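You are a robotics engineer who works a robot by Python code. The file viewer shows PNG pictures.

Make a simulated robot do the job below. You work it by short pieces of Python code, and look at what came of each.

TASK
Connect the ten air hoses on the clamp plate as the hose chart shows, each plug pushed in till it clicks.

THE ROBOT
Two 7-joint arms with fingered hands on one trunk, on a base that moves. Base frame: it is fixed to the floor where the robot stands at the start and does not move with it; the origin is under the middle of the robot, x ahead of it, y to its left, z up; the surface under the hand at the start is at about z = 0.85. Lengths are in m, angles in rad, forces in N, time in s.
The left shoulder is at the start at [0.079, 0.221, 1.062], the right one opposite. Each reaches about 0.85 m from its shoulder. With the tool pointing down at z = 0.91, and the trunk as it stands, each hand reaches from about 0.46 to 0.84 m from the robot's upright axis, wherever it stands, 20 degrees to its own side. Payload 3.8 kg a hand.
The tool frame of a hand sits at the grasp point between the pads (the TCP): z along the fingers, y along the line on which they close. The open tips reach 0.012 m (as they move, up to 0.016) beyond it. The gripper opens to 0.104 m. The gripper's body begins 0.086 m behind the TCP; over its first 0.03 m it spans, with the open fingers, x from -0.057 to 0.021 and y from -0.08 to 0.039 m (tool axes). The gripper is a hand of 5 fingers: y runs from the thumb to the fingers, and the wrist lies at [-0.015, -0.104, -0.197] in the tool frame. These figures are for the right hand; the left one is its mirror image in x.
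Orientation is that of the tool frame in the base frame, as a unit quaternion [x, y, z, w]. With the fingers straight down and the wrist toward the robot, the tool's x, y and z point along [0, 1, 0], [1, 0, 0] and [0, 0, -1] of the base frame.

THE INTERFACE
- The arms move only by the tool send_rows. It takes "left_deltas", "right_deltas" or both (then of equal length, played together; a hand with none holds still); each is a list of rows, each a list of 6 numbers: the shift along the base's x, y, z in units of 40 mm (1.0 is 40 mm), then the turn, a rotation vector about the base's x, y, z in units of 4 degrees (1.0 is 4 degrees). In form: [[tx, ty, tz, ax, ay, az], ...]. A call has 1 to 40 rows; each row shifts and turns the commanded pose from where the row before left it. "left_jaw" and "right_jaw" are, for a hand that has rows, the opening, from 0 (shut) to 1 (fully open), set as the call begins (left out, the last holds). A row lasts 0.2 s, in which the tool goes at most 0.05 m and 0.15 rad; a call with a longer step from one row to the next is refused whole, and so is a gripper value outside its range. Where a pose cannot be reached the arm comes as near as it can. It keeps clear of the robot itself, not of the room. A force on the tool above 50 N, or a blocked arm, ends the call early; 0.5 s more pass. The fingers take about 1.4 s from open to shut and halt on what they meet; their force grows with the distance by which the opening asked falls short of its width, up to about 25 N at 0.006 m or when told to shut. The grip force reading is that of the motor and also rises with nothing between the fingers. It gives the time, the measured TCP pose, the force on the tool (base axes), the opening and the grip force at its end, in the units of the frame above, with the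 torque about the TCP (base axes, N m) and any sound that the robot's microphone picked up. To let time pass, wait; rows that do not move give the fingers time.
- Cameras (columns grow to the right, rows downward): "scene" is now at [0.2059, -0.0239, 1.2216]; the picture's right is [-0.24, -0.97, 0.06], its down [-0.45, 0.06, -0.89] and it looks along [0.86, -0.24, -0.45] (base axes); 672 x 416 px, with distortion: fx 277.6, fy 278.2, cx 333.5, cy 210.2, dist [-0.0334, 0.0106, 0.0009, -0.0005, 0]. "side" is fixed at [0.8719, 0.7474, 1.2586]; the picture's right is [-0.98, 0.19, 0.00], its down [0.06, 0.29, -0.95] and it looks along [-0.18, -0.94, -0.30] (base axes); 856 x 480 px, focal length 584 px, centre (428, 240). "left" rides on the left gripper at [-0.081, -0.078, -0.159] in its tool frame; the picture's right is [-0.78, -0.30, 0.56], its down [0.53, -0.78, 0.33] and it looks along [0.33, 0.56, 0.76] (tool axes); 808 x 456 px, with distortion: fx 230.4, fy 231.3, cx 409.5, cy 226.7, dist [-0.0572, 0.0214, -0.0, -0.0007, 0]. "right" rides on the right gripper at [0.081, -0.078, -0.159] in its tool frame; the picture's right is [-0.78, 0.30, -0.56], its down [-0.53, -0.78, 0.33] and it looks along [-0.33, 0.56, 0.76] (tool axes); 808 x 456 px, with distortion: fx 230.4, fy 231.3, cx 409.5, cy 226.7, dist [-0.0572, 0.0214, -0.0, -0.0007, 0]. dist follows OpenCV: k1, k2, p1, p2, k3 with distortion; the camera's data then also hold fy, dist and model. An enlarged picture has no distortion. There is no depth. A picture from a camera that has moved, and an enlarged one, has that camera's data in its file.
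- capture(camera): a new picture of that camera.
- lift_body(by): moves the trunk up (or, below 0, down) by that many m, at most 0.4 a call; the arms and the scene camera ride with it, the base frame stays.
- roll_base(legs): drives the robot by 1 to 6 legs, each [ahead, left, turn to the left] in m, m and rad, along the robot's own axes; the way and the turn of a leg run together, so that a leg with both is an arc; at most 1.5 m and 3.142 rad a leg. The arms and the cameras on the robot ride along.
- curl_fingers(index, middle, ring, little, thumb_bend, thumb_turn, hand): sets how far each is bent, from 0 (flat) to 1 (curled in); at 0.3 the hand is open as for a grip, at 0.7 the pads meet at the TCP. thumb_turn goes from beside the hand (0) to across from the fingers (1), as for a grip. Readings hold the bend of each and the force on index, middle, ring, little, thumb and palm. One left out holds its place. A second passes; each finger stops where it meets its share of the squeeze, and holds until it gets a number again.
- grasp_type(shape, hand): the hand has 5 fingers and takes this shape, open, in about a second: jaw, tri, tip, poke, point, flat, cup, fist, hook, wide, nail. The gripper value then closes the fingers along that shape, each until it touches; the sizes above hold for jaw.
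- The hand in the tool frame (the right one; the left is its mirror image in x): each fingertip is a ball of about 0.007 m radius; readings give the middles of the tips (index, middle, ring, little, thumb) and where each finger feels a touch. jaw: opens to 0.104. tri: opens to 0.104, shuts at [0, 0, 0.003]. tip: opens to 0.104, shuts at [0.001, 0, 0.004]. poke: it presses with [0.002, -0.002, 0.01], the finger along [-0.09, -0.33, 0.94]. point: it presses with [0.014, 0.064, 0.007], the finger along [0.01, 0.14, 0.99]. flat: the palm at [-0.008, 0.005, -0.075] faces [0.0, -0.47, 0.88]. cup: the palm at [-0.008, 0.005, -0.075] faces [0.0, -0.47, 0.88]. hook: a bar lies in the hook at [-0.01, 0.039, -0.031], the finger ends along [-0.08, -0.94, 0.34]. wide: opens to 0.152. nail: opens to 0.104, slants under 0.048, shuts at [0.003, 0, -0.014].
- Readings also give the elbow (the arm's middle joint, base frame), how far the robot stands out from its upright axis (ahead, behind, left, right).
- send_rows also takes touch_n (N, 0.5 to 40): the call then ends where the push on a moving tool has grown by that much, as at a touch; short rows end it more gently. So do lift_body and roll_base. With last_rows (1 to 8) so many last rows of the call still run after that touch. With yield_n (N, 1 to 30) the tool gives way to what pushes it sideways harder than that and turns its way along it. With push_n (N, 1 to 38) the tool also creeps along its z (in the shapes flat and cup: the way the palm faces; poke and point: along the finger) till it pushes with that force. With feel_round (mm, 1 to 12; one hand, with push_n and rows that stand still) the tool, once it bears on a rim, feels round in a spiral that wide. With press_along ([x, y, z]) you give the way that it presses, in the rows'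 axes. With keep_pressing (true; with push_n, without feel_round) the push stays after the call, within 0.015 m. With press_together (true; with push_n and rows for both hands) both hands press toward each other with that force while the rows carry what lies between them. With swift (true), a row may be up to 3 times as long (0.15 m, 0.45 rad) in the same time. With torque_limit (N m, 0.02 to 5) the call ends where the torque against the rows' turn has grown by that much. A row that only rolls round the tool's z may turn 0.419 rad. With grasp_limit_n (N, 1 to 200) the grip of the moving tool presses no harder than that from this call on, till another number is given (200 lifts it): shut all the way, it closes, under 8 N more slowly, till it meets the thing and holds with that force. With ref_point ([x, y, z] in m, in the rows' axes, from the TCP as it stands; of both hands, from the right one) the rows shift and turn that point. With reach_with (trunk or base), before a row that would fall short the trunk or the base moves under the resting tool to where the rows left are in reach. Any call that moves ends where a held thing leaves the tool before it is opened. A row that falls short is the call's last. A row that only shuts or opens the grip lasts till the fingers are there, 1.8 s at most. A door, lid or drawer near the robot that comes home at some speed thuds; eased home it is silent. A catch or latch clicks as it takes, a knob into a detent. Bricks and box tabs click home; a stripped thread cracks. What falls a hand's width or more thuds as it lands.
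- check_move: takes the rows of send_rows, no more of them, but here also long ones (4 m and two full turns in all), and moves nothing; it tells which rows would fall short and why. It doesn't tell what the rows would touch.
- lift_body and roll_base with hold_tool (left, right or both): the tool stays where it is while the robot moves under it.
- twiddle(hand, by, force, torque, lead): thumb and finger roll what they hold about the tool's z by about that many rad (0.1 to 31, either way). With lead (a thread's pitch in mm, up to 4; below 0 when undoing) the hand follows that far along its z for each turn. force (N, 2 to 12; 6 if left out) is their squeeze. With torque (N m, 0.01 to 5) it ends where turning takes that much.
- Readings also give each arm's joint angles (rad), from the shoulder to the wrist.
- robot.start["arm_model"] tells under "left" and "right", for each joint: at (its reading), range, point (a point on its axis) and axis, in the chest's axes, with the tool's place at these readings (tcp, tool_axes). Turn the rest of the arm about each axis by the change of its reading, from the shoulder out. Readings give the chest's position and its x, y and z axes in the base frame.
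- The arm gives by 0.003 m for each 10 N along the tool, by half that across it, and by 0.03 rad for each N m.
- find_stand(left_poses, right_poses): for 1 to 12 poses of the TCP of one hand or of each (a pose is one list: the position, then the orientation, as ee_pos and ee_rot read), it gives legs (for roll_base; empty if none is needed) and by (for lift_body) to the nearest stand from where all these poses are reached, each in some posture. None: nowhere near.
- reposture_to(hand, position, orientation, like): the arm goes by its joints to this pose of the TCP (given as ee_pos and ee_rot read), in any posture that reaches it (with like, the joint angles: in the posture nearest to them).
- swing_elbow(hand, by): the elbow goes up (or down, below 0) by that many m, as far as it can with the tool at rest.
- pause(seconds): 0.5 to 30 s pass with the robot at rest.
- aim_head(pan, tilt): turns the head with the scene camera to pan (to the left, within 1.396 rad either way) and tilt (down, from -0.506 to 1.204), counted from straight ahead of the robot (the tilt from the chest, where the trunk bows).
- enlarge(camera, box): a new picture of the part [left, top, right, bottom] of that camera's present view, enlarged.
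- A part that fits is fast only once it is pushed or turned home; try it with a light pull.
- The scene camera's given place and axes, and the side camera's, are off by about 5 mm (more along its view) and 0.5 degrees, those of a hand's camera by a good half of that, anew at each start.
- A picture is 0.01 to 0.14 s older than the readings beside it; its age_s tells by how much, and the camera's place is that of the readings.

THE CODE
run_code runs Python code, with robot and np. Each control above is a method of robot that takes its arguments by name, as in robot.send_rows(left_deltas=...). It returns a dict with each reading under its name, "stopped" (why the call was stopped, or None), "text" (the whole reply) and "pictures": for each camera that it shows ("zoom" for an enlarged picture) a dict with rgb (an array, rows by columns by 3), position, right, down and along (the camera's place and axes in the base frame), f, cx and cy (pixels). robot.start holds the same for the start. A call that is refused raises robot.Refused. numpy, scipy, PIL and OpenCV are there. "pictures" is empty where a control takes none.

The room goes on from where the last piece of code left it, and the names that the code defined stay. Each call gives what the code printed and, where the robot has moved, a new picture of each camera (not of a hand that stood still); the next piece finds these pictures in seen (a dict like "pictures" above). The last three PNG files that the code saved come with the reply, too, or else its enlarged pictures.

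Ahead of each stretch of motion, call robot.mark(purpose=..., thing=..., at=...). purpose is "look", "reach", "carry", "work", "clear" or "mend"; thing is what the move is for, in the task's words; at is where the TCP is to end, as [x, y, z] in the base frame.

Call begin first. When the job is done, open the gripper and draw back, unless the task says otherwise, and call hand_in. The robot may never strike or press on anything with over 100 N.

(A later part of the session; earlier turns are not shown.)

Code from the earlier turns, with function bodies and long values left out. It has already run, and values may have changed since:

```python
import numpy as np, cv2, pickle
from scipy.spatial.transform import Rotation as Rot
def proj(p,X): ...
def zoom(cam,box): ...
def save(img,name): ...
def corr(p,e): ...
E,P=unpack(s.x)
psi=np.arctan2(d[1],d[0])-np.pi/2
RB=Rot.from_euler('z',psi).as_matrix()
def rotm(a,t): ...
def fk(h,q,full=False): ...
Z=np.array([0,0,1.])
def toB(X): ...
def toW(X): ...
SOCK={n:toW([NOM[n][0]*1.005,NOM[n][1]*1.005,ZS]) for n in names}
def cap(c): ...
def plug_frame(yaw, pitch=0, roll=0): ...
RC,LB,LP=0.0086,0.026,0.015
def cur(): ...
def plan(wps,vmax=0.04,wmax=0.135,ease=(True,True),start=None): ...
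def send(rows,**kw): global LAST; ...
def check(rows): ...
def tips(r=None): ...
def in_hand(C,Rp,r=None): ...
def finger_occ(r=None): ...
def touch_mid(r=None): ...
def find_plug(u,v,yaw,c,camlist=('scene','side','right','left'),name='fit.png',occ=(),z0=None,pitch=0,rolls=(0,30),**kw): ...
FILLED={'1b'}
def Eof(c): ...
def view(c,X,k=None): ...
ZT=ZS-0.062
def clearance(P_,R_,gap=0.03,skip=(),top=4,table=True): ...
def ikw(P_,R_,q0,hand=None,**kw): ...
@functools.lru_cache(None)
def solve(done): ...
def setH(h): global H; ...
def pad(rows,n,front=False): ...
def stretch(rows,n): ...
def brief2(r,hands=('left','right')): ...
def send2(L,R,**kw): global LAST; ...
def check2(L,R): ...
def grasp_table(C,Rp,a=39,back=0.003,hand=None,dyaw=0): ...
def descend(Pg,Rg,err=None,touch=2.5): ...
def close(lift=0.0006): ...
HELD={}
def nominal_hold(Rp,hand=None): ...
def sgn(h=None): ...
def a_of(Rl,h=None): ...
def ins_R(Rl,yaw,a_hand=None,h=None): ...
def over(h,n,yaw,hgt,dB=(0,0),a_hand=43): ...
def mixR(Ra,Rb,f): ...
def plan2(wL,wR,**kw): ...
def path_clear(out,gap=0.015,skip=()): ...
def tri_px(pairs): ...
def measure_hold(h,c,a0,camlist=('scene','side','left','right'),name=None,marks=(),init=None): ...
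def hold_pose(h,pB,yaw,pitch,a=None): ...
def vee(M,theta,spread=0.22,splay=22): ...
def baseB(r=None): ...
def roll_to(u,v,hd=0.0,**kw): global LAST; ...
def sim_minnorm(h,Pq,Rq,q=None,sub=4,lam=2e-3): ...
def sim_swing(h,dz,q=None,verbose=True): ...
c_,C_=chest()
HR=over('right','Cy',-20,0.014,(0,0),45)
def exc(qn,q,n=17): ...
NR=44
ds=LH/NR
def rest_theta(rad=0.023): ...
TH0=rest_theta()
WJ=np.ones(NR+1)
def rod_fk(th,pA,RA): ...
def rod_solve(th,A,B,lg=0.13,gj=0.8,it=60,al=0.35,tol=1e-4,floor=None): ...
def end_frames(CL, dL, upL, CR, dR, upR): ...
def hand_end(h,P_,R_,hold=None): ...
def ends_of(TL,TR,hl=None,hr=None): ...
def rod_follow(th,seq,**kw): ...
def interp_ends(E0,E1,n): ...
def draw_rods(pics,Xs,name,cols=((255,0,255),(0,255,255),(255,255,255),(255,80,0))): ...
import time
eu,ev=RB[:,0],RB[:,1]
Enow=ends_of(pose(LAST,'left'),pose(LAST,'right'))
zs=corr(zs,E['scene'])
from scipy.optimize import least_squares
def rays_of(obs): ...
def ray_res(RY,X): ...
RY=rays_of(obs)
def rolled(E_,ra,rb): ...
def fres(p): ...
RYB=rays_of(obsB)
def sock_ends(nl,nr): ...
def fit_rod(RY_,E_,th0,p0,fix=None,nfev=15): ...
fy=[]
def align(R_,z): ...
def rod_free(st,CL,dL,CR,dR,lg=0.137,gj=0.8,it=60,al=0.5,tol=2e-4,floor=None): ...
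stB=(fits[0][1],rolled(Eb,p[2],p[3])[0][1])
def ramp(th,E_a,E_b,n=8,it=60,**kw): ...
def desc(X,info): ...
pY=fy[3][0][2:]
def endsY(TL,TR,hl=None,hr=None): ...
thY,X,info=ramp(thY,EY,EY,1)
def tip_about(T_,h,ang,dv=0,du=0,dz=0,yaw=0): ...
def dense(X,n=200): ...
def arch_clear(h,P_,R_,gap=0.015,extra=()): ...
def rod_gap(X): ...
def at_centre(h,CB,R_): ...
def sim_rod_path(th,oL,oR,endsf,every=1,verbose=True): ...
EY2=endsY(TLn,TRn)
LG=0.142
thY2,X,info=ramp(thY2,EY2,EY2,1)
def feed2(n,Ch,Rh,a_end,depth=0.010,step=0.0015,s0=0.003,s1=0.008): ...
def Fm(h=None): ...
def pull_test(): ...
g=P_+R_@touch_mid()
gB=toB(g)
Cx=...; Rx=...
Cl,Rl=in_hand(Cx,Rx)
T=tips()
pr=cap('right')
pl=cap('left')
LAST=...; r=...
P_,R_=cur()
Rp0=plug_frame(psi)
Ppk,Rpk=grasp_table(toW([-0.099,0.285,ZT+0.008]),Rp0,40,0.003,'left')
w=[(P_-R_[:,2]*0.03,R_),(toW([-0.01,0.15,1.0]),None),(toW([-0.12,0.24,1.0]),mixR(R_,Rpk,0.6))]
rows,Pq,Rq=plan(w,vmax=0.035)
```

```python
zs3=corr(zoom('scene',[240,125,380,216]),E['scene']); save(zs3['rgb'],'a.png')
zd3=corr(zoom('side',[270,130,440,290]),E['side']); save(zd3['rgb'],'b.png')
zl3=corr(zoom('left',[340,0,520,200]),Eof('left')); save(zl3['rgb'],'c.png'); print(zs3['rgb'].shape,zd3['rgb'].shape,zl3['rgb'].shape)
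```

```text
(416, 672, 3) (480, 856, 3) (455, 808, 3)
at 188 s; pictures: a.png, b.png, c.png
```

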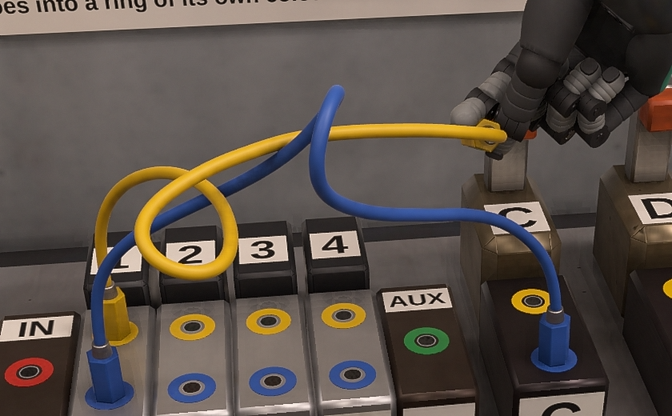

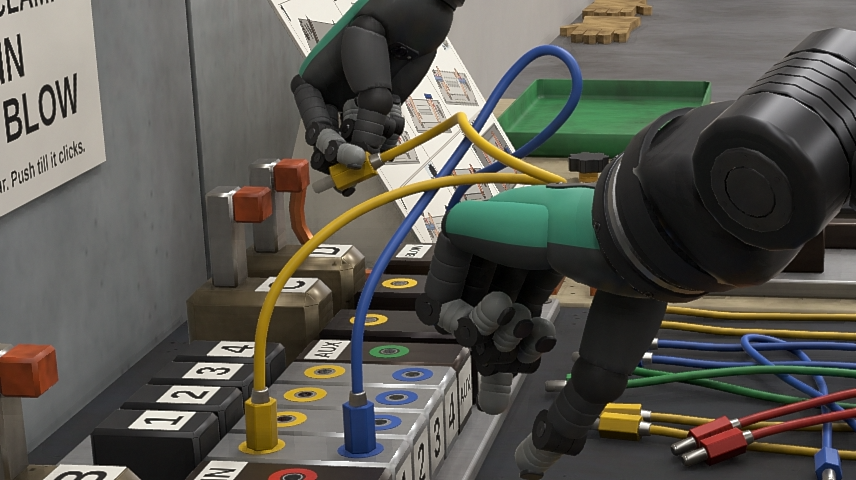

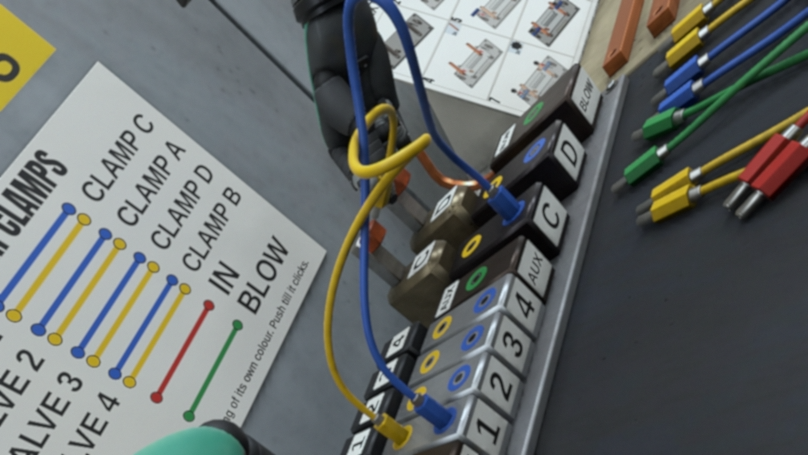

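```python
def rod_tip(th,A,tip=None,mp=1.0,lg=None,it=300,al=0.3,tol=1e-4,floor=ZT):
    """left end clamped; right plug (weight mp x hose) free, its tip pinned at `tip` if given"""
    lg=lg or LG; th=th.copy(); K=np.array([1,1,0.8])[None]*WJ[:,None]/ds; w=ds/lg**3; Wp=mp*w*NR
    for k in range(it):
        X,Rs=rod_fk(th,*A); d=Rs[-1][:,2]; T=X[-1]+d*(LB+LP); Cp=X[-1]+d*0.018
        mid=(X[1:]+X[:-1])/2; F=np.zeros((NR,3)); F[:,2]=-w+np.minimum(np.maximum(floor+0.004-mid[:,2],0)*w/0.002,8*w)
        pts=[Cp,X[-1]]; Fs=[-Z*Wp,Z*min(max(floor+0.0075-X[-1][2],0)*Wp/0.01,2*Wp)]
        if tip is None: pts.append(T); Fs.append(Z*min(max(floor+0.004-T[2],0)*Wp/0.02,2*Wp))
        Fe=sum(Fs); Me=sum(np.cross(p,f) for p,f in zip(pts,Fs))
        Fc=np.vstack([np.cumsum(F[::-1],0)[::-1],np.zeros(3)])+Fe; Mc=np.vstack([np.cumsum(np.cross(mid,F)[::-1],0)[::-1],np.zeros(3)])+Me
        tau=Mc-np.cross(X,Fc); Rm=Rs@Rot.from_rotvec(-th/2).as_matrix(); g=(K*(th-TH0)-np.einsum('ij,ijk->ik',tau,Rm)).ravel(); Ki=1/K.ravel(); lam=np.zeros(3); d2=0*g
        if tip is not None:
            ax=Rm.transpose(0,2,1).reshape(-1,3); J=np.cross(ax,np.repeat(T-X,3,0)).T; S=(J*Ki)@J.T; lam=-np.linalg.solve(S,(J*Ki)@g); g=g+J.T@lam; d2=-Ki*(J.T@np.linalg.solve(S,T-tip))
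        d1=-Ki*g; n1=np.abs(d1).sum(); n2=np.abs(d2).sum(); th+=(d1*min(al,0.3/(n1+1e-9))+d2*min(1,0.3/(n2+1e-9))).reshape(-1,3)
        if n1+n2<tol: break
    X,Rs=rod_fk(th,*A); return th,X,dict(d=Rs[-1][:,2],R=Rs[-1],F=-lam/Wp,res=n1+n2,T=X[-1]+Rs[-1][:,2]*(LB+LP))
# left end as seated
TLs=over('left','1y',0,-0.015,(0,0),45); A1y=rolled(end_frames(SOCK['1y']+Z*LB/2,-Z,ev,SOCK['Cy']+Z*LB/2,-Z,-ev),*pY)[0]; print('rod x at 1y',A1y[1][:,0]@RB)
X,Rs=rod_fk(TH0,*A1y); print('unloaded end',toB(X[-1]))
for mp in (0.4,0.8,1.5):
    th,X,info=rod_tip(TH0,A1y,None,mp,it=1500,al=0.03); print(mp,'tip',toB(info['T']).round(3),'d',(info['d']@RB).round(2),'U',toB(X[NR//2]).round(3),'zmax',X[:,2].max().round(3),round(info['res'],3))
    for tp in ((-0.07,0.0),(-0.12,0.0),(-0.18,0.0),(-0.12,-0.05),(-0.12,0.1),(-0.25,0.0)):
        t2,X,info=rod_tip(th,A1y,toW([tp[0],tp[1],ZT+0.004]),mp,it=800,al=0.1); print('   ',tp,'d',(info['d']@RB).round(2),'U',toB(X[NR//2]).round(3),'F/W',(info['F']@RB).round(2),round(info['res'],3))
```

```text
rod x at 1y [-0.3357 -0.942   0.    ]
unloaded end [0.0112 0.0786 0.9368]
0.4 tip [0.11  0.043 0.839] d [ 0.89 -0.32 -0.31] U [-0.146  0.135  0.956] zmax 1.0 7.594
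    (-0.07, 0.0) d [-0.34 -0.94 -0.07] U [0.015 0.272 0.931] F/W [-0.04  0.13  1.13] 0.0
    (-0.12, 0.0) d [-0.49 -0.87 -0.06] U [-0.005  0.263  0.922] F/W [-0.12  0.03  1.05] 0.0
    (-0.18, 0.0) d [-0.64 -0.77 -0.05] U [-0.035  0.248  0.915] F/W [-0.26 -0.05  0.99] 0.0
    (-0.12, -0.05) d [-0.33 -0.94 -0.06] U [-0.065  0.231  0.918] F/W [-0.19 -0.1   1.01] 0.0
    (-0.12, 0.1) d [-0.84 -0.54 -0.07] U [0.113 0.267 0.926] F/W [0.03 0.14 1.12] 0.0
    (-0.25, 0.0) d [-0.79 -0.62 -0.05] U [-0.072  0.222  0.911] F/W [-0.49 -0.12  0.94] 0.0
0.8 tip [0.059 0.062 0.812] d [ 0.73 -0.26 -0.63] U [-0.145  0.134  1.015] zmax 1.032 10.638
    (-0.07, 0.0) d [-0.35 -0.94 -0.03] U [0.017 0.271 0.927] F/W [-0.02  0.07  0.86] 0.0
    (-0.12, 0.0) d [-0.49 -0.87 -0.03] U [-0.004  0.263  0.919] F/W [-0.06  0.02  0.82] 0.0
    (-0.18, 0.0) d [-0.64 -0.77 -0.02] U [-0.034  0.247  0.912] F/W [-0.13 -0.02  0.78] 0.0
    (-0.12, -0.05) d [-0.33 -0.94 -0.02] U [-0.063  0.231  0.915] F/W [-0.09 -0.05  0.79] 0.0
    (-0.12, 0.1) d [-0.85 -0.53 -0.03] U [0.114 0.266 0.922] F/W [0.02 0.07 0.85] 0.0
    (-0.25, 0.0) d [-0.79 -0.62 -0.02] U [-0.071  0.221  0.908] F/W [-0.25 -0.06  0.76] 0.0
1.5 tip [0.086 0.052 0.866] d [ 0.86 -0.31 -0.41] U [-0.137  0.131  1.039] zmax 1.054 22.047
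    (-0.07, 0.0) d [-0.35 -0.94 -0.  ] U [0.018 0.271 0.924] F/W [-0.01  0.04  0.69] 0.0
    (-0.12, 0.0) d [-0.49 -0.87  0.  ] U [-0.003  0.263  0.916] F/W [-0.03  0.01  0.67] 0.0
    (-0.18, 0.0) d [-0.64 -0.77  0.  ] U [-0.033  0.247  0.91 ] F/W [-0.07 -0.01  0.65] 0.0
    (-0.12, -0.05) d [-0.33 -0.94  0.  ] U [-0.062  0.231  0.913] F/W [-0.05 -0.03  0.66] 0.0
    (-0.12, 0.1) d [-0.85 -0.53 -0.  ] U [0.115 0.265 0.92 ] F/W [0.01 0.04 0.69] 0.0
    (-0.25, 0.0) d [-0.79 -0.61  0.01] U [-0.07   0.221  0.906] F/W [-0.13 -0.03  0.64] 0.0
at 188 s; pictures: none, as the robot has not moved
```

```python
setH('right')
Cx,Rx=find_plug(0.051,-0.133,5,'y',z0=1.02,pitch=-25,occ=[(o,r_*0.8) for o,r_ in finger_occ()],name='a.png',half=0.045,rolls=(0,20,40))
HW=in_hand(Cx,Rx); print(HW[0],HW[1][:,2])
obsY=[(zs3,[(108,270),(103,220),(120,188),(160,172),(200,185),(225,220),(228,255),(195,272),(160,262),(143,230),(165,195),(220,162),(280,142),(360,131),(440,130)]),
(zd3,[(260,380),(265,310),(295,260),(350,215),(420,186),(490,178),(545,180),(500,157),(462,120),(420,140),(385,157)]),
(zl3,[(370,410),(335,365),(328,300),(345,245),(380,195),(410,155),(425,140),(400,160),(370,172),(354,155),(365,122),(385,107)])]
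RY3=rays_of(obsY); out=[]
Bw=(Cx-Rx[:,2]*LB/2,Rx); th=thY2; Ea=EY2
Ec=(A1y,(Bw[0],align(EY2[1][1],Rx[:,2]))); th,X,info=ramp(th,Ea,Ec,8); Ew=Ec
for sg in (-1,1):
    t2=th
    for rb in range(0,361,30):
        t2,X,info=rod_solve(t2,*rolled(Ew,0,sg*np.radians(rb)),lg=0.15,it=200,al=0.5); out.append((round(np.sqrt((ray_res(RY3,X)**2).mean())*1000,1),sg*rb,t2,desc(X,info),X))
out.sort(key=lambda o:o[0])
for o in out[:6]: print(o[0],o[1],o[3])
draw_rods([zs3,zd3,zl3],[out[0][4]],'b.png'); outW=out
```

```text
plug [ 0.0506 -0.1373  1.0206] yaw 8.1 pitch -23.7 roll 23.1 [25, 67, 8, 49] [-0.2 -0.2 -0.   0.1  0.1 -0.   0.  -0.1] 0.82
[-0.0039 -0.001  -0.0057] [0.3869 0.8852 0.2584]
14.2 -360 U [-0.123  0.021  1.097] dir [-0.6 -0.7 -0.3] zmax 1.100 mA [  3.9 -12.1   4.3] mB [ 0.6  5.8 12.5]
14.2 360 U [-0.123  0.021  1.097] dir [-0.6 -0.7 -0.3] zmax 1.100 mA [  3.9 -12.1   4.3] mB [ 0.6  5.8 12.5]
14.5 -330 U [-0.126  0.021  1.091] dir [-0.6 -0.6 -0.4] zmax 1.095 mA [  4.4 -12.1   3.9] mB [ 1.7  5.9 12.5]
14.9 330 U [-0.121  0.021  1.104] dir [-0.6 -0.8 -0.2] zmax 1.104 mA [  3.4 -12.1   4.6] mB [-0.5  5.7 12.7]
15.2 -270 U [-0.129  0.022  1.078] dir [-0.6 -0.5 -0.7] zmax 1.087 mA [  5.2 -12.1   3.2] mB [ 4.1  6.1 12.5]
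15.2 -300 U [-0.127  0.022  1.085] dir [-0.6 -0.5 -0.6] zmax 1.092 mA [  4.8 -12.1   3.5] mB [ 2.9  6.  12.5]
at 188 s; pictures: a.png, b.png
```

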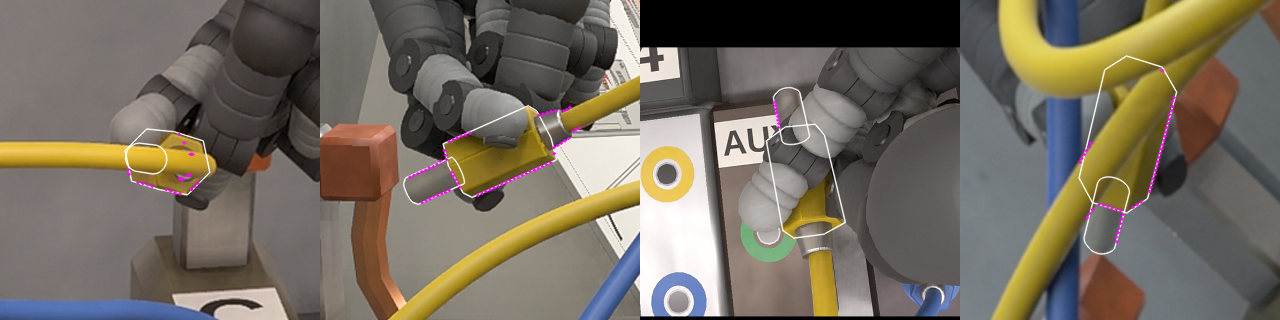

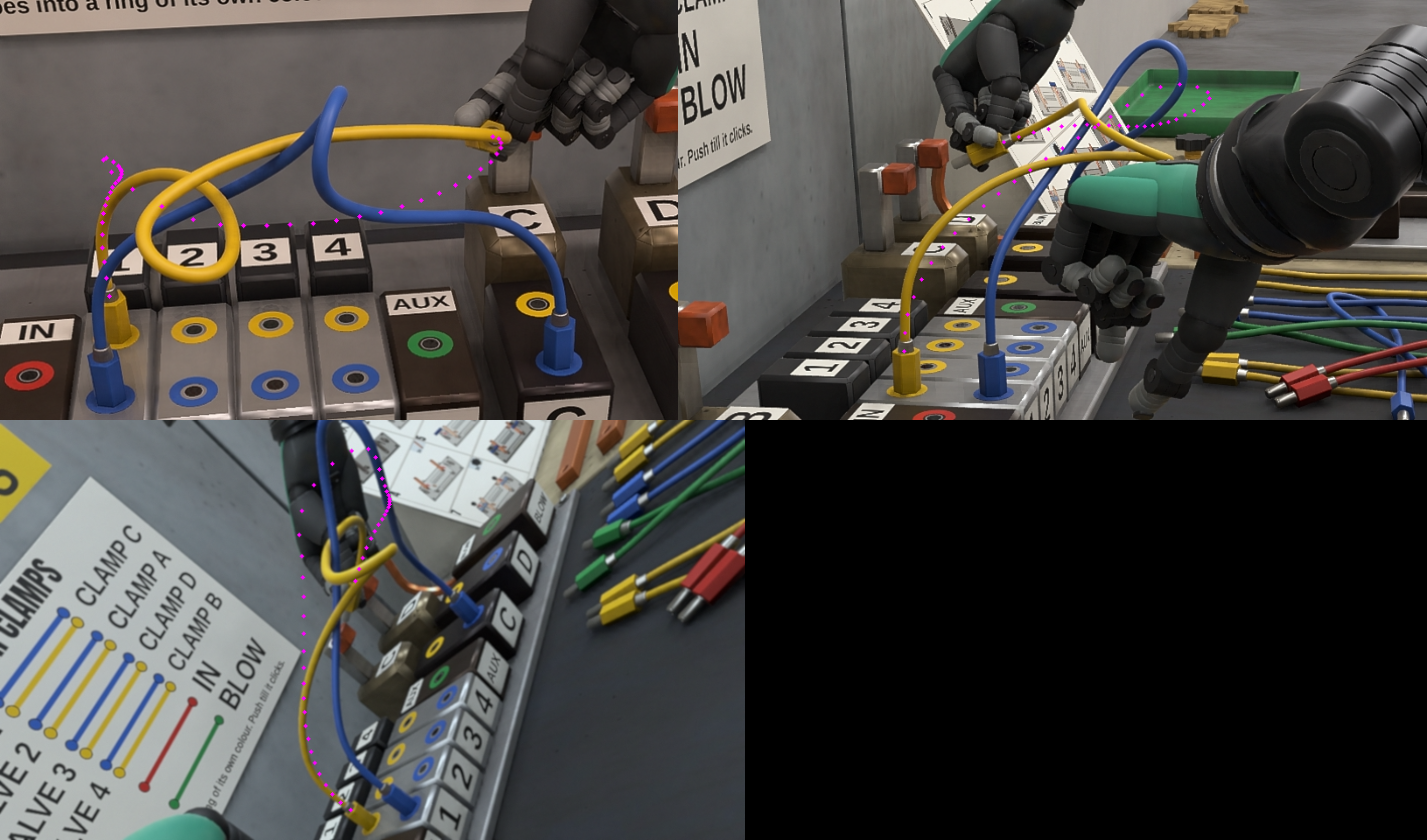

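```python
setH('right'); HELD['right']=HW; P0,R0=cur(); dl=HW[1][:,2]; res=[]
def pose_dir(dB,roll,CB):
    d=RB@np.array(dB,float); d/=np.linalg.norm(d); up=Z-d*d[2]; up/=np.linalg.norm(up); up=rotm(d,np.radians(roll))@up
    ul=np.array([0,0,-1.])+dl*dl[2]; ul/=np.linalg.norm(ul)
    R_=np.c_[up,np.cross(d,up),d]@np.c_[ul,np.cross(dl,ul),dl].T; return toW(CB)-R_@HW[0],R_
for yaw in (-80,-100):
  for roll in (-40,-20,0,20,40):
    y=np.radians(yaw); T_=pose_dir([np.cos(y),np.sin(y),-0.15],roll,[-0.12,-0.03,0.872])
    W1=(toW([0.0,-0.125,1.13]),mixR(R0,T_[1],0.15)); W2=(toW([-0.17,-0.08,1.13]),mixR(R0,T_[1],0.55)); W3=(toW([-0.19,-0.04,0.98]),mixR(R0,T_[1],0.9))
    rows,Pq,Rq=plan([W1,W2,W3,T_]); Q=sim_minnorm('right',Pq,Rq)
    print(yaw,roll,'z',(T_[1][:,2]@RB).round(2),'y',(T_[1][:,1]@RB).round(2),Q[-1].round(2),'q2max',Q[:,1].max().round(2),'q6min',Q[:,5].min().round(2),clearance(*T_,0.0,top=2),len(rows))
for yaw in (-70,-90,-110):
    Pg,Rg=grasp_table(toW([-0.12,-0.03,ZT+0.008]),plug_frame(psi+np.radians(yaw)),42,0.003,'right'); q,e,m=ikw(Pg,Rg,[1.2,.5,-1,1.2,1,-1.3,0]); print('pick',yaw,q.round(2),round(e,4),round(m,2),clearance(Pg,Rg,0.028,top=3))
```

```text
-80 -40 z [-0.59 -0.25 -0.77] y [ 0.01 -0.95  0.3 ] [ 0.99 -0.4  -2.57  0.03  1.73 -2.01  1.33] q2max 0.31 q6min -2.01 [(-0.018, 'plug1y', 'camE'), (-0.0108, 'valves', 'camE')] 20
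-80 -20 z [-0.3  -0.18 -0.94] y [-0.13 -0.97  0.22] [ 1.15 -0.4  -2.57  0.03  1.65 -2.01  1.71] q2max 0.38 q6min -2.01 [(0.0047, 'table', 'thT'), (0.0178, 'plug1b', 'camE')] 20
-80 0 z [ 0.02 -0.11 -0.99] y [-0.24 -0.97  0.1 ] [ 1.51 -0.4  -2.05  0.22  1.44 -1.9   2.47] q2max 0.44 q6min -2.01 [(0.0063, 'table', 'thT'), (0.023, 'table', 'th1')] 19
-80 20 z [ 0.35 -0.06 -0.94] y [-0.3  -0.95 -0.05] [ 1.46 -0.07 -1.64  0.98  0.99 -1.95  3.  ] q2max 0.48 q6min -2.01 [(0.0078, 'table', 'idxT'), (0.0266, 'table', 'th1')] 19
-80 40 z [ 0.64 -0.04 -0.77] y [-0.3  -0.93 -0.21] [ 1.03 -0.01 -1.16  1.28  0.13 -2.01  3.  ] q2max 0.53 q6min -2.01 [(0.0091, 'table', 'idxT'), (0.0148, 'table', 'lit2')] 19
-100 -40 z [-0.64 -0.04 -0.77] y [-0.32 -0.9   0.3 ] [ 1.68 -0.24 -2.57  0.92  1.77 -1.97  2.52] q2max 0.31 q6min -2.01 [(-0.0108, 'valves', 'camE'), (-0.008, 'plug1b', 'wrist0')] 21
-100 -20 z [-0.35 -0.06 -0.94] y [-0.45 -0.86  0.22] [ 1.73 -0.29 -2.45  0.64  2.1  -2.01  2.66] q2max 0.36 q6min -2.01 [(0.0047, 'table', 'thT'), (0.0184, 'table', 'th1')] 21
-100 0 z [-0.02 -0.11 -0.99] y [-0.55 -0.83  0.1 ] [ 1.72 -0.17 -2.05  0.78  1.83 -1.94  3.  ] q2max 0.42 q6min -2.01 [(0.0063, 'table', 'thT'), (0.023, 'table', 'th1')] 20
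-100 20 z [ 0.3  -0.18 -0.94] y [-0.6  -0.8  -0.05] [ 1.54 -0.29 -1.88  0.55  1.38 -1.91  3.  ] q2max 0.46 q6min -2.01 [(0.0078, 'table', 'idxT'), (0.0266, 'table', 'th1')] 20
-100 40 z [ 0.59 -0.25 -0.77] y [-0.6  -0.77 -0.21] [ 0.95 -0.32 -0.77  0.92 -0.29 -2.01  3.  ] q2max 0.5 q6min -2.01 [(0.0091, 'table', 'idxT'), (0.0148, 'table', 'lit2')] 21
pick -70 [ 1.07  0.12 -1.38  1.46 -0.05 -1.71  0.55] 0.0 0.3 [(0.0014, 'table', 'idxT'), (0.0113, 'table', 'th1'), (0.0531, 'plate', 'idx1')]
pick -90 [ 1.19 -0.09 -1.44  1.11  0.11 -1.86  0.78] 0.0 0.15 [(0.0014, 'table', 'idxT'), (0.0113, 'table', 'th1'), (0.0424, 'plate', 'idx2')]
pick -110 [ 1.27 -0.4  -1.39  0.49  0.19 -1.85  0.91] 0.0 0.0 [(0.0014, 'table', 'idxT'), (0.0113, 'table', 'th1'), (0.0237, 'valves', 'idxE')]
at 188 s; pictures: none, as the robot has not moved
```

```python
def shifted(T_,dv): return (T_[0]-ev*dv,T_[1])
for dv in (0.2,0.28):
  for yaw,roll in ((-60,-20),(-60,0),(-60,20),(-80,-20),(-80,0),(-80,20),(-80,40)):
    y=np.radians(yaw); T_=pose_dir([np.cos(y),np.sin(y),-0.15],roll,[-0.12,-0.03,0.872])
    W1=(toW([0.0,-0.125,1.13]),mixR(R0,T_[1],0.1)); W2=shifted((toW([-0.17,-0.08,1.13]),mixR(R0,T_[1],0.3)),dv); W3=shifted((toW([-0.19,-0.04,0.98]),mixR(R0,T_[1],0.9)),dv)
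    rows,Pq,Rq=plan([W1,W2,W3,shifted(T_,dv)]); Q=sim_minnorm('right',Pq,Rq)
    print(dv,yaw,roll,Q[-1].round(2),'q2max',Q[:,1].max().round(2),'q6min',Q[:,5].min().round(2),clearance(*T_,0.0,top=2),len(rows))
  for yaw in (-70,-90,-110):
    Pg,Rg=grasp_table(toW([-0.12,-0.03,ZT+0.008]),plug_frame(psi+np.radians(yaw)),42,0.003,'right'); q,e,m=ikw(Pg-ev*dv,Rg,[1.2,.5,-1,1.2,1,-1.3,0]); print('pick',yaw,q.round(2),round(e,4),round(m,2))
  q,e,m=ikw(*shifted(HR,dv),[1.2,.5,-1,1.2,1,-1.3,0]); print('Cy',q.round(2),round(e,4),round(m,2))
```

```text
0.2 -60 -20 [ 1.64  0.26 -1.98  1.1   1.18 -1.91  2.13] q2max 0.94 q6min -2.01 [(0.0047, 'table', 'thT'), (0.0184, 'table', 'th1')] 21
0.2 -60 0 [ 1.48  0.52 -1.64  1.44  0.88 -1.91  2.38] q2max 0.98 q6min -2.01 [(0.0063, 'table', 'thT'), (0.023, 'table', 'th1')] 21
0.2 -60 20 [ 1.11  0.66 -1.22  1.71  0.49 -1.89  2.5 ] q2max 1.06 q6min -2.01 [(0.0078, 'table', 'idxT'), (0.0266, 'table', 'th1')] 21
0.2 -80 -20 [ 1.63  0.08 -2.12  0.7   1.48 -1.95  2.2 ] q2max 0.93 q6min -2.01 [(0.0047, 'table', 'thT'), (0.0178, 'plug1b', 'camE')] 22
0.2 -80 0 [ 1.61  0.38 -1.84  1.19  1.22 -1.91  2.64] q2max 0.96 q6min -2.01 [(0.0063, 'table', 'thT'), (0.023, 'table', 'th1')] 22
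0.2 -80 20 [ 1.42  0.56 -1.56  1.51  0.87 -1.92  2.92] q2max 1.03 q6min -2.01 [(0.0078, 'table', 'idxT'), (0.0266, 'table', 'th1')] 22
0.2 -80 40 [ 1.01  0.62 -1.16  1.74  0.35 -1.94  3.  ] q2max 1.12 q6min -2.01 [(0.0091, 'table', 'idxT'), (0.0148, 'table', 'lit2')] 22
pick -70 [ 0.89  0.71 -1.17  1.89 -0.03 -1.51  0.43] 0.0 0.5
pick -90 [ 1.04  0.54 -1.27  1.67  0.03 -1.78  0.65] 0.0 0.22
pick -110 [ 1.2   0.38 -1.39  1.37  0.23 -1.96  0.89] 0.0 0.05
Cy [ 1.12  0.66 -0.46  0.79  1.34 -0.96  0.31] 0.0 0.75
0.28 -60 -20 [ 1.55  0.5  -1.79  1.22  0.93 -1.94  2.01] q2max 1.09 q6min -2.01 [(0.0047, 'table', 'thT'), (0.0184, 'table', 'th1')] 23
0.28 -60 0 [ 1.24  0.7  -1.31  1.52  0.61 -1.94  2.16] q2max 1.15 q6min -2.01 [(0.0063, 'table', 'thT'), (0.023, 'table', 'th1')] 22
0.28 -60 20 [ 0.92  0.8  -0.97  1.76  0.4  -1.81  2.31] q2max 1.26 q6min -1.95 [(0.0078, 'table', 'idxT'), (0.0266, 'table', 'th1')] 22
0.28 -80 -20 [ 1.63  0.31 -2.02  0.85  1.31 -1.94  2.15] q2max 1.06 q6min -2.01 [(0.0047, 'table', 'thT'), (0.0178, 'plug1b', 'camE')] 24
0.28 -80 0 [ 1.49  0.59 -1.64  1.28  0.99 -1.94  2.5 ] q2max 1.12 q6min -2.01 [(0.0063, 'table', 'thT'), (0.023, 'table', 'th1')] 23
0.28 -80 20 [ 1.15  0.73 -1.21  1.58  0.61 -1.95  2.68] q2max 1.21 q6min -2.01 [(0.0078, 'table', 'idxT'), (0.0266, 'table', 'th1')] 23
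0.28 -80 40 [ 0.82  0.77 -0.92  1.8   0.27 -1.85  2.84] q2max 1.38 q6min -1.99 [(0.0091, 'table', 'idxT'), (0.0148, 'table', 'lit2')] 23
pick -70 [ 0.83  0.93 -1.1   1.94  0.04 -1.35  0.42] 0.0 0.57
pick -90 [ 0.97  0.75 -1.19  1.76  0.05 -1.66  0.6 ] 0.0 0.35
pick -110 [ 1.13  0.58 -1.31  1.49  0.18 -1.87  0.81] 0.0 0.13
Cy [ 1.33  0.6  -0.34  0.33  1.33 -1.05 -0.05] 0.0171 0.3
at 188 s; pictures: none, as the robot has not moved
```

```python
t0=time.time()
for gj in (0.1,0.2,0.35,0.5):
    for lg in (0.14,0.17,0.22):
        s_,X2,i2=rod_free(stB,SOCK['1b']+Z*LB/2,-Z,SOCK['Cb']+Z*LB/2,-Z,it=500,lg=lg,gj=gj); t=(X2[NR//2+1]-X2[NR//2-1])@RB
        p=fy[2][0]; sY=(fy[2][1],rolled(Enow,p[2],p[3])[0][1])
        s3,X3_,i3=rod_free(sY,Enow[0][0]-Enow[0][1][:,2]*LB/2,-Enow[0][1][:,2],Enow[1][0]+Enow[1][1][:,2]*LB/2,Enow[1][1][:,2],it=500,lg=lg,gj=gj)
        print(gj,lg,'blue rms %.1f'%(np.sqrt((ray_res(RYB,X2)**2).mean())*1000),toB(X2[NR//2]).round(3),(t/np.linalg.norm(t)).round(1),round(i2['res'],3),'| yellow rms %.1f'%(np.sqrt((ray_res(RY,X3_)**2).mean())*1000),toB(X3_[NR//2]).round(3),round(i3['res'],3))
print(time.time()-t0)
```

```text
0.1 0.14 blue rms 12.4 [ 0.    -0.055  1.156] [-0.9 -0.4  0. ] 0.0 | yellow rms 58.2 [ 0.099 -0.042  1.136] 0.0
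0.1 0.17 blue rms 12.9 [ 0.    -0.055  1.157] [-0.9 -0.5  0. ] 0.0 | yellow rms 59.0 [ 0.023 -0.052  1.221] 0.0
0.1 0.22 blue rms 13.2 [ 0.    -0.055  1.157] [-0.9 -0.5  0. ] 0.0 | yellow rms 58.5 [-0.007 -0.055  1.235] 0.0
0.2 0.14 blue rms 12.4 [ 0.    -0.055  1.158] [-0.8 -0.6  0. ] 0.0 | yellow rms 57.6 [ 0.103 -0.041  1.128] 0.0
0.2 0.17 blue rms 12.8 [ 0.    -0.055  1.159] [-0.8 -0.6  0. ] 0.0 | yellow rms 58.7 [ 0.026 -0.05   1.221] 0.0
0.2 0.22 blue rms 13.1 [ 0.    -0.055  1.159] [-0.8 -0.7  0. ] 0.0 | yellow rms 58.2 [-0.005 -0.054  1.236] 0.0
0.35 0.14 blue rms 13.1 [ 0.    -0.055  1.161] [-0.5 -0.8  0. ] 0.0 | yellow rms 57.3 [ 0.111 -0.042  1.114] 0.002
0.35 0.17 blue rms 13.8 [ 0.    -0.055  1.162] [-0.4 -0.9  0. ] 0.0 | yellow rms 58.6 [ 0.032 -0.049  1.22 ] 0.0
0.35 0.22 blue rms 14.3 [ 0.    -0.055  1.162] [-0.2 -1.   0. ] 0.001 | yellow rms 58.2 [-0.002 -0.053  1.237] 0.0
0.5 0.14 blue rms 14.8 [ 0.    -0.054  1.163] [-0. -1.  0.] 0.0 | yellow rms 56.7 [ 0.115 -0.049  1.093] 0.009
0.5 0.17 blue rms 14.9 [ 0.    -0.054  1.163] [-0. -1. -0.] 0.0 | yellow rms 58.9 [ 0.038 -0.049  1.219] 0.0
0.5 0.22 blue rms 15.0 [ 0.    -0.054  1.163] [-0. -1. -0.] 0.0 | yellow rms 58.4 [ 0.002 -0.053  1.238] 0.0
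7.299343109130859
at 188 s; pictures: none, as the robot has not moved
```

```python
def crop(p,X,half=0.022,size=300):
    c0=proj(p,X)[0]; k=size/(2*half*p['f']/((X-p['position'])@p['along'])); M=np.array([[k,0,size/2-k*c0[0]],[0,k,size/2-k*c0[1]]])
    return (255*(cv2.warpAffine(p['rgb'],M,(size,size),flags=cv2.INTER_CUBIC)/255.)**0.6).astype(np.uint8)
rows_=[]
for n in ('1b','Cb','1y'):
    X=SOCK[n]+Z*0.016; zn=view('scene',X); zq=view('side',X)
    rows_.append(np.hstack([crop(zs,X),crop(zs3,X),crop(zn,X),crop(zq,X)]))
save(np.vstack(rows_),'a.png')
```

```text
at 188 s; pictures: a.png
```

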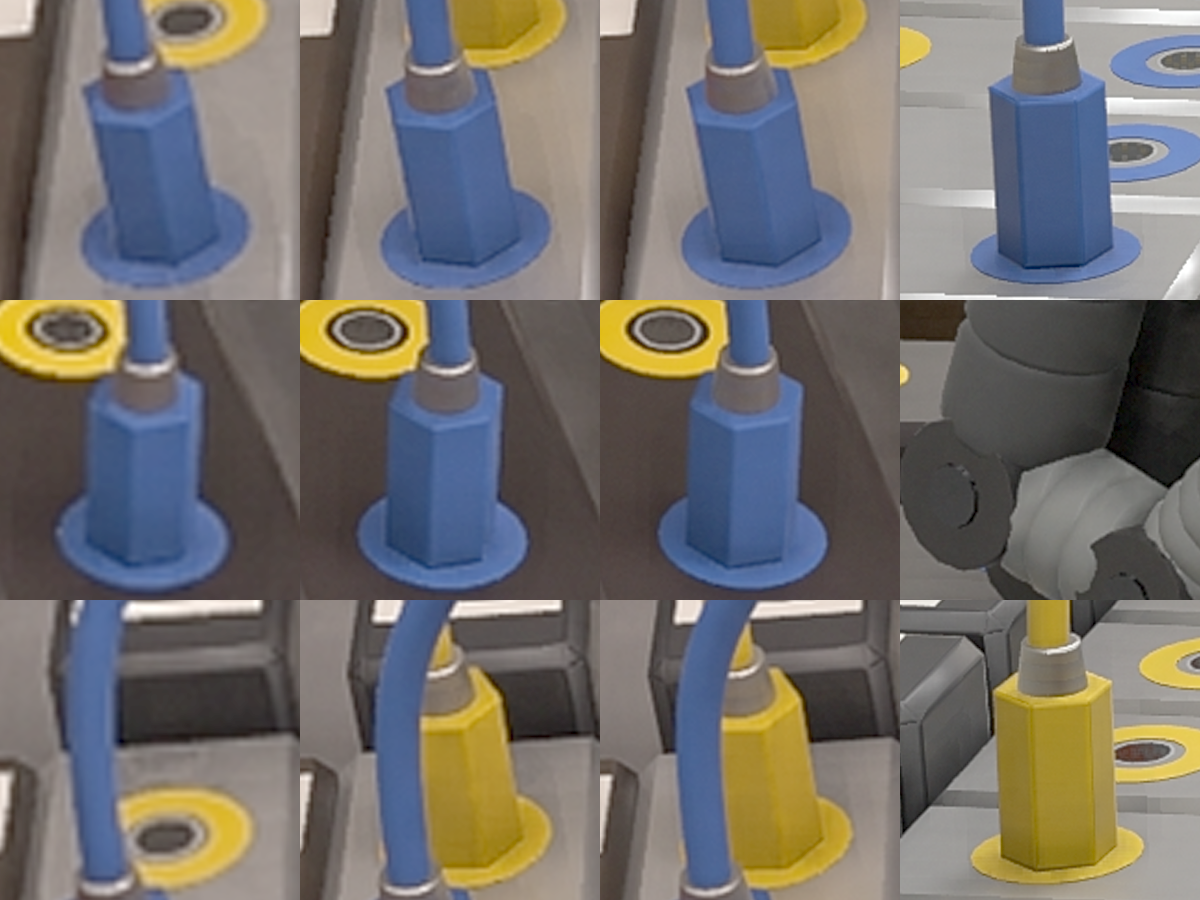

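```python
def shape_fit(th0,A,B,RY_,wE=0.02,nfev=40):
    def f(x):
        th=x.reshape(-1,3); X,Rs=rod_fk(th,*A)
        return np.r_[ray_res(RY_,X)*1000,(X[-1]-B[0])*3000,(Rs[-1][:,2]-B[1][:,2])*100,((th-TH0)/ds*np.sqrt(wE)*3).ravel()]
    s=least_squares(f,th0.ravel(),max_nfev=nfev,x_scale=0.05); th=s.x.reshape(-1,3); X,Rs=rod_fk(th,*A)
    return th,X,Rs,np.sqrt((ray_res(RY_,X)**2).mean())*1000
t0=time.time(); best=[]
for th0 in (thY,outW[0][2]):
    th,X,Rs,e=shape_fit(th0,A1y,Ew[1],RY3); best.append((e,th,X,Rs)); print(e,'twist L/R',np.degrees(th[:NR//2,2].sum()).round(),np.degrees(th[NR//2:,2].sum()).round(),time.time()-t0)
best.sort(key=lambda b:b[0]); e,thW,X,Rs=best[0]; print(toB(X)[::4]); RendW=Rs[-1]
draw_rods([zs3,zd3,zl3],[X],'b.png')
```

```text
1.9555998460333741 twist L/R -33.0 -3.0 19.1325626373291
4.345501067961142 twist L/R 120.0 -3.0 40.3017840385437
[[ 0.055   0.063   0.9368]
 [ 0.0485  0.0562  0.9834]
 [ 0.0255  0.0377  1.0204]
 [-0.0106  0.0151  1.0417]
 [-0.0526 -0.0036  1.0542]
 [-0.099  -0.0072  1.0538]
 [-0.0872  0.0276  1.0518]
 [-0.0537 -0.0021  1.0632]
 [-0.0394 -0.0469  1.0701]
 [-0.0282 -0.0929  1.0648]
 [-0.0017 -0.1276  1.0472]
 [ 0.0388 -0.139   1.0258]]
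at 188 s; pictures: b.png
```

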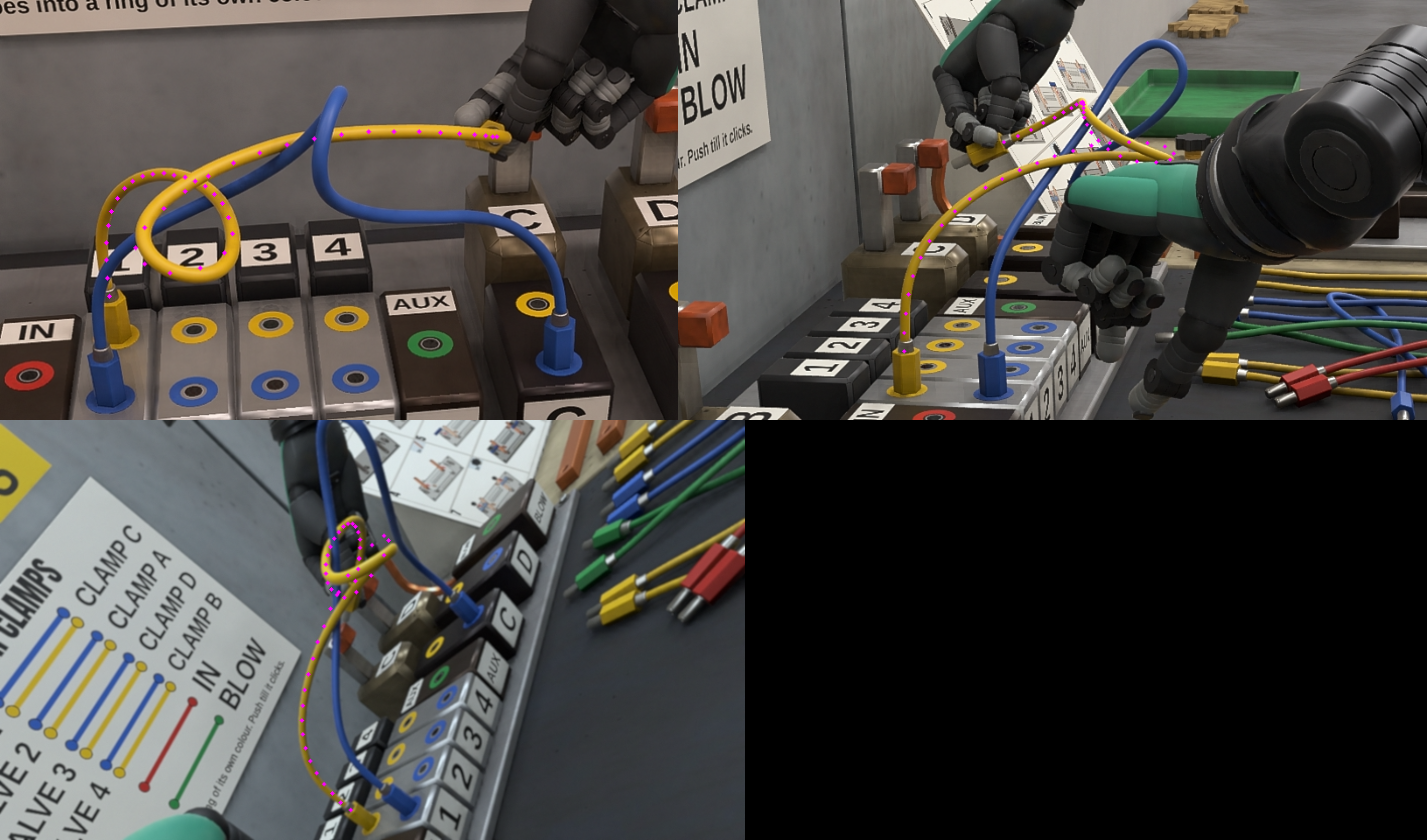

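```python
setH('right'); P0,R0=cur(); RendL=R0.T@RendW
def endsW(P_,R_): return A1y,(P_+R_@(HW[0]-HW[1][:,2]*LB/2),R_@RendL)
def follow1(th,Pq,Rq,endsf,every=2,it=80):
    for i,(P_,R_) in enumerate(zip(Pq,Rq)):
        th,X,info=rod_solve(th,*endsf(P_,R_),lg=LG,it=it,al=0.5,floor=ZT+0.004)
        if every and (i%every==0 or i==len(Pq)-1):
            D=np.linalg.norm(X[:NR//2-6,None]-X[None,NR//2+6:],axis=2).min()
            print(i,toB(P_).round(3),'U',toB(X[NR//2]).round(3),'q1',toB(X[NR//4]).round(2),'q3',toB(X[3*NR//4]).round(2),'self',round(D,3),'mA',(info['mA']@RB).round(0),'mB',(info['mB']@RB).round(0),'ax %.1f'%(info['mB']@endsf(P_,R_)[1][1][:,2]))
    return th,X
y=np.radians(-60); TS=pose_dir([np.cos(y),np.sin(y),-0.15],10,[-0.115,-0.03,0.872])
W1=(toW([0.01,-0.13,1.12]),mixR(R0,TS[1],0.05)); W2=(toW([-0.16,-0.12,1.14]),mixR(R0,TS[1],0.25)); W2b=(toW([-0.19,0.04,1.12]),mixR(R0,TS[1],0.4)); W3=(toW([-0.17,0.0,0.97]),mixR(R0,TS[1],0.9))
rows,Pq,Rq=plan([W1,W2,W2b,W3,TS],vmax=0.03)
th,X=follow1(thW,Pq,Rq,endsW); thS=th
tp=X[-1]+TS[1]@HW[1][:,2]*(LB+LP); tp[2]=ZT+0.004
t2,X,info=rod_tip(th,A1y,tp,0.8,it=1500,al=0.1); print('released: tip',toB(tp).round(3),'d',(info['d']@RB).round(2),'U',toB(X[NR//2]).round(3),'F/W',(info['F']@RB).round(2)); print(toB(X)[::4].round(3))
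```

```text
0 [ 0.052 -0.131  1.031] U [-0.12  -0.03   0.943] q1 [-0.02 -0.    0.99] q3 [-0.07 -0.08  1.03] self 0.04 mA [ 16. -15.  -2.] mB [ 3.  9. 13.] ax -1.6
2 [ 0.039 -0.131  1.084] U [-0.11  -0.054  0.951] q1 [-0.01 -0.01  1.  ] q3 [-0.08 -0.09  1.06] self 0.059 mA [ 16. -13.  -2.] mB [ 1. 14. 12.] ax -2.2
4 [-0.002 -0.13   1.124] U [-0.113 -0.055  0.966] q1 [-0.01 -0.01  1.01] q3 [-0.1  -0.08  1.08] self 0.073 mA [ 15. -13.  -2.] mB [ 2. 18. 12.] ax -2.8
6 [-0.061 -0.128  1.133] U [-0.126 -0.038  0.967] q1 [-0.02  0.    1.01] q3 [-0.14 -0.07  1.08] self 0.084 mA [ 14. -16.  -3.] mB [ 3. 21. 14.] ax -3.5
8 [-0.12  -0.125  1.138] U [-0.137 -0.023  0.973] q1 [-0.03  0.01  1.01] q3 [-0.18 -0.06  1.08] self 0.096 mA [ 13. -18.  -4.] mB [ 6. 24. 17.] ax -4.3
10 [-0.169 -0.103  1.139] U [-0.149 -0.001  0.977] q1 [-0.03  0.02  1.01] q3 [-0.21 -0.03  1.08] self 0.104 mA [ 11. -20.  -4.] mB [ 9. 25. 19.] ax -4.9
12 [-0.18  -0.045  1.135] U [-0.154  0.023  0.964] q1 [-0.04  0.04  1.  ] q3 [-0.22  0.02  1.07] self 0.101 mA [  8. -22.  -4.] mB [10. 26. 15.] ax -4.3
14 [-0.188  0.014  1.128] U [-0.157  0.041  0.954] q1 [-0.04  0.05  1.  ] q3 [-0.22  0.06  1.05] self 0.102 mA [  5. -24.  -4.] mB [10. 28. 10.] ax -3.7
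16 [-0.189  0.036  1.101] U [-0.151  0.074  0.933] q1 [-0.05  0.06  0.99] q3 [-0.21  0.1   1.03] self 0.094 mA [  2. -25.  -4.] mB [13. 23. 12.] ax -4.1
18 [-0.183  0.022  1.048] U [-0.126  0.11   0.902] q1 [-0.05  0.07  0.98] q3 [-0.19  0.12  1.  ] self 0.072 mA [ -1. -26.  -4.] mB [12. 13. 17.] ax -4.4
20 [-0.175  0.007  0.993] U [-0.079  0.214  0.965] q1 [-0.02  0.13  1.01] q3 [-0.16  0.13  1.  ] self 0.072 mA [-12. -16.   0.] mB [ 7. -6. 18.] ax 4.8
22 [-0.16  -0.009  0.94 ] U [-0.075  0.219  0.955] q1 [-0.02  0.13  1.  ] q3 [-0.14  0.12  0.96] self 0.072 mA [-12. -17.  -0.] mB [ 4. -6. 15.] ax 4.5
24 [-0.13  -0.023  0.891] U [-0.08   0.219  0.95 ] q1 [-0.02  0.12  1.  ] q3 [-0.13  0.11  0.92] self 0.073 mA [-11. -18.  -1.] mB [ 1. -7. 11.] ax 4.2
26 [-0.11  -0.031  0.867] U [-0.085  0.215  0.945] q1 [-0.03  0.12  0.99] q3 [-0.12  0.1   0.91] self 0.074 mA [-11. -18.  -1.] mB [-0. -6. 10.] ax 4.1
released: tip [-0.101 -0.054  0.853] d [-0.25 -0.97 -0.02] U [-0.065  0.231  0.916] F/W [-0.08 -0.04  0.8 ]
[[ 0.055  0.063  0.937]
 [ 0.04   0.079  0.978]
 [ 0.01   0.113  0.99 ]
 [-0.018  0.149  0.979]
 [-0.041  0.186  0.959]
 [-0.059  0.225  0.938]
 [-0.067  0.217  0.897]
 [-0.063  0.171  0.889]
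 [-0.065  0.124  0.877]
 [-0.071  0.078  0.866]
 [-0.08   0.032  0.857]
 [-0.091 -0.014  0.854]]
at 188 s; pictures: none, as the robot has not moved
```

```python
setH('right'); DV=0.214
y=np.radians(-62); TS=pose_dir([np.cos(y),np.sin(y),-0.15],15,[-0.108,-0.045,0.872])
W0=(toW([0.035,-0.131,1.09]),mixR(R0,TS[1],0.03)); W1=(toW([-0.05,-0.135,1.13]),mixR(R0,TS[1],0.2))
r1,P1,R1=plan([W0,W1],vmax=0.03); Q1=sim_minnorm('right',P1,R1); print(Q1[-1].round(2)); check(r1)
Q2=sim_minnorm('right',[W1[0]-ev*DV*f for f in np.linspace(0,1,8)],[W1[1]]*8,q=Q1[-1]); print(Q2[-1].round(2))
W2=(toW([-0.165,-0.10,1.12]),mixR(R0,TS[1],0.6)); W3=(toW([-0.17,-0.05,0.98]),mixR(R0,TS[1],0.9))
r3,P3,R3=plan([W2,W3,TS],vmax=0.03,start=W1); Q3=sim_minnorm('right',P3-ev*DV,R3,q=Q2[-1]); print(Q3.round(2)[::2])
print('errs',max(np.linalg.norm(c_+C_@fk('right',q)[0]-(p-ev*DV)) for q,p in zip(Q3,P3)),min(clearance(p,r_,0.0,top=1) for p,r_ in zip(np.r_[P1,P3],np.r_[R1,R3])))
th,X=follow1(thW,np.r_[P1,P3],np.r_[R1,R3],endsW,every=3)
tp=X[-1]+TS[1]@HW[1][:,2]*(LB+LP); tp[2]=ZT+0.004
t2,X,info=rod_tip(th,A1y,tp,0.8,it=1500,al=0.1); print('released: tip',toB(tp).round(3),'d',(info['d']@RB).round(2),'U',toB(X[NR//2]).round(3))
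Cp=toW([-0.1,-0.04,ZT+0.008])
for yaw,a in ((-100,42),(-90,50),(-100,55)):
    Pg,Rg=grasp_table(Cp,plug_frame(psi+np.radians(yaw)),a,0.003,'right'); q,e,m=ikw(Pg-ev*DV,Rg,Q3[-1]*[1,1,1,1,0,1,0.3]); print('pick',yaw,a,q.round(2),round(e,4),round(m,2),clearance(Pg,Rg,0.028,top=3))
```

```text
[ 1.47  0.5  -0.77  1.4   1.03 -1.75  1.54]
8 rows: every row is in reach
right fingertips at the last pose, as now bent (base frame): [[0.751, -0.327, 1.145], [0.739, -0.372, 1.172], [0.721, -0.378, 1.173], [0.71, -0.385, 1.172], [0.751, -0.354, 1.127]]
[ 1.44  0.82 -0.64  1.22  1.15 -1.71  1.1 ]
[[ 1.41  0.86 -0.63  1.31  1.15 -1.73  1.17]
 [ 1.31  0.99 -0.6   1.63  1.14 -1.8   1.43]
 [ 1.27  1.06 -0.62  1.9   1.1  -1.93  1.72]
 [ 1.31  1.   -0.77  2.01  0.97 -2.01  1.98]
 [ 1.3   0.97 -0.94  2.05  0.89 -2.01  2.18]
 [ 1.28  0.91 -1.11  2.04  0.8  -2.01  2.36]
 [ 1.24  0.85 -1.22  1.94  0.71 -2.    2.44]
 [ 1.22  0.74 -1.28  1.73  0.63 -1.92  2.45]
 [ 1.22  0.67 -1.31  1.6   0.59 -1.87  2.44]]
errs 0.012257745745242573 [(0.0075, 'table', 'idxT')]
0 [ 0.052 -0.131  1.03 ] U [-0.12  -0.029  0.943] q1 [-0.02 -0.    0.99] q3 [-0.06 -0.08  1.03] self 0.04 mA [ 16. -15.  -2.] mB [ 3.  9. 13.] ax -1.6
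3 [ 0.026 -0.131  1.1  ] U [-0.111 -0.054  0.958] q1 [-0.01 -0.01  1.  ] q3 [-0.08 -0.08  1.07] self 0.063 mA [ 15. -13.  -2.] mB [ 2. 16. 11.] ax -2.4
6 [-0.041 -0.135  1.128] U [-0.124 -0.037  0.969] q1 [-0.02  0.    1.01] q3 [-0.13 -0.07  1.08] self 0.077 mA [ 14. -15.  -3.] mB [ 4. 19. 13.] ax -3.3
9 [-0.084 -0.129  1.13 ] U [-0.134 -0.017  0.969] q1 [-0.03  0.01  1.01] q3 [-0.15 -0.05  1.08] self 0.082 mA [ 12. -17.  -3.] mB [ 7. 19. 14.] ax -3.8
12 [-0.157 -0.108  1.124] U [-0.146  0.021  0.968] q1 [-0.04  0.03  1.01] q3 [-0.19 -0.01  1.07] self 0.087 mA [  9. -20.  -4.] mB [12. 17. 17.] ax -4.7
15 [-0.169 -0.073  1.07 ] U [-0.137  0.074  0.932] q1 [-0.05  0.05  0.99] q3 [-0.18  0.04  1.03] self 0.061 mA [  5. -23.  -3.] mB [11. 10. 17.] ax -4.1
18 [-0.17  -0.051  0.988] U [-0.106  0.179  0.956] q1 [-0.03  0.11  1.01] q3 [-0.16  0.08  0.99] self 0.066 mA [ -8. -18.   0.] mB [ 7. -5. 16.] ax 4.4
21 [-0.141 -0.047  0.911] U [-0.093  0.2    0.944] q1 [-0.03  0.12  1.  ] q3 [-0.14  0.09  0.93] self 0.069 mA [-10. -19.  -0.] mB [ 2. -6. 12.] ax 4.2
24 [-0.103 -0.046  0.868] U [-0.092  0.205  0.94 ] q1 [-0.03  0.12  0.99] q3 [-0.11  0.09  0.9 ] self 0.071 mA [-10. -19.  -1.] mB [ 0. -6.  9.] ax 4.1
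released: tip [-0.095 -0.069  0.853] d [-0.18 -0.98 -0.02] U [-0.081  0.217  0.915]
pick -100 42 [ 1.06  0.46 -1.22  1.47  0.04 -1.81  0.68] 0.0 0.19 [(0.0014, 'table', 'idxT'), (0.0113, 'table', 'th1'), (0.0146, 'valves', 'idxE')]
pick -90 50 [ 1.04  0.63 -1.21  1.67  0.15 -1.64  0.67] 0.0 0.37 [(0.0013, 'table', 'idxT'), (0.0136, 'table', 'th1'), (0.026, 'plate', 'idx1')]
pick -100 55 [ 1.09  0.59 -1.21  1.59  0.24 -1.71  0.81] 0.0 0.3 [(0.0013, 'table', 'idxT'), (0.0148, 'table', 'th1'), (0.0187, 'valves', 'idxE')]
at 188 s; pictures: scene, side
```

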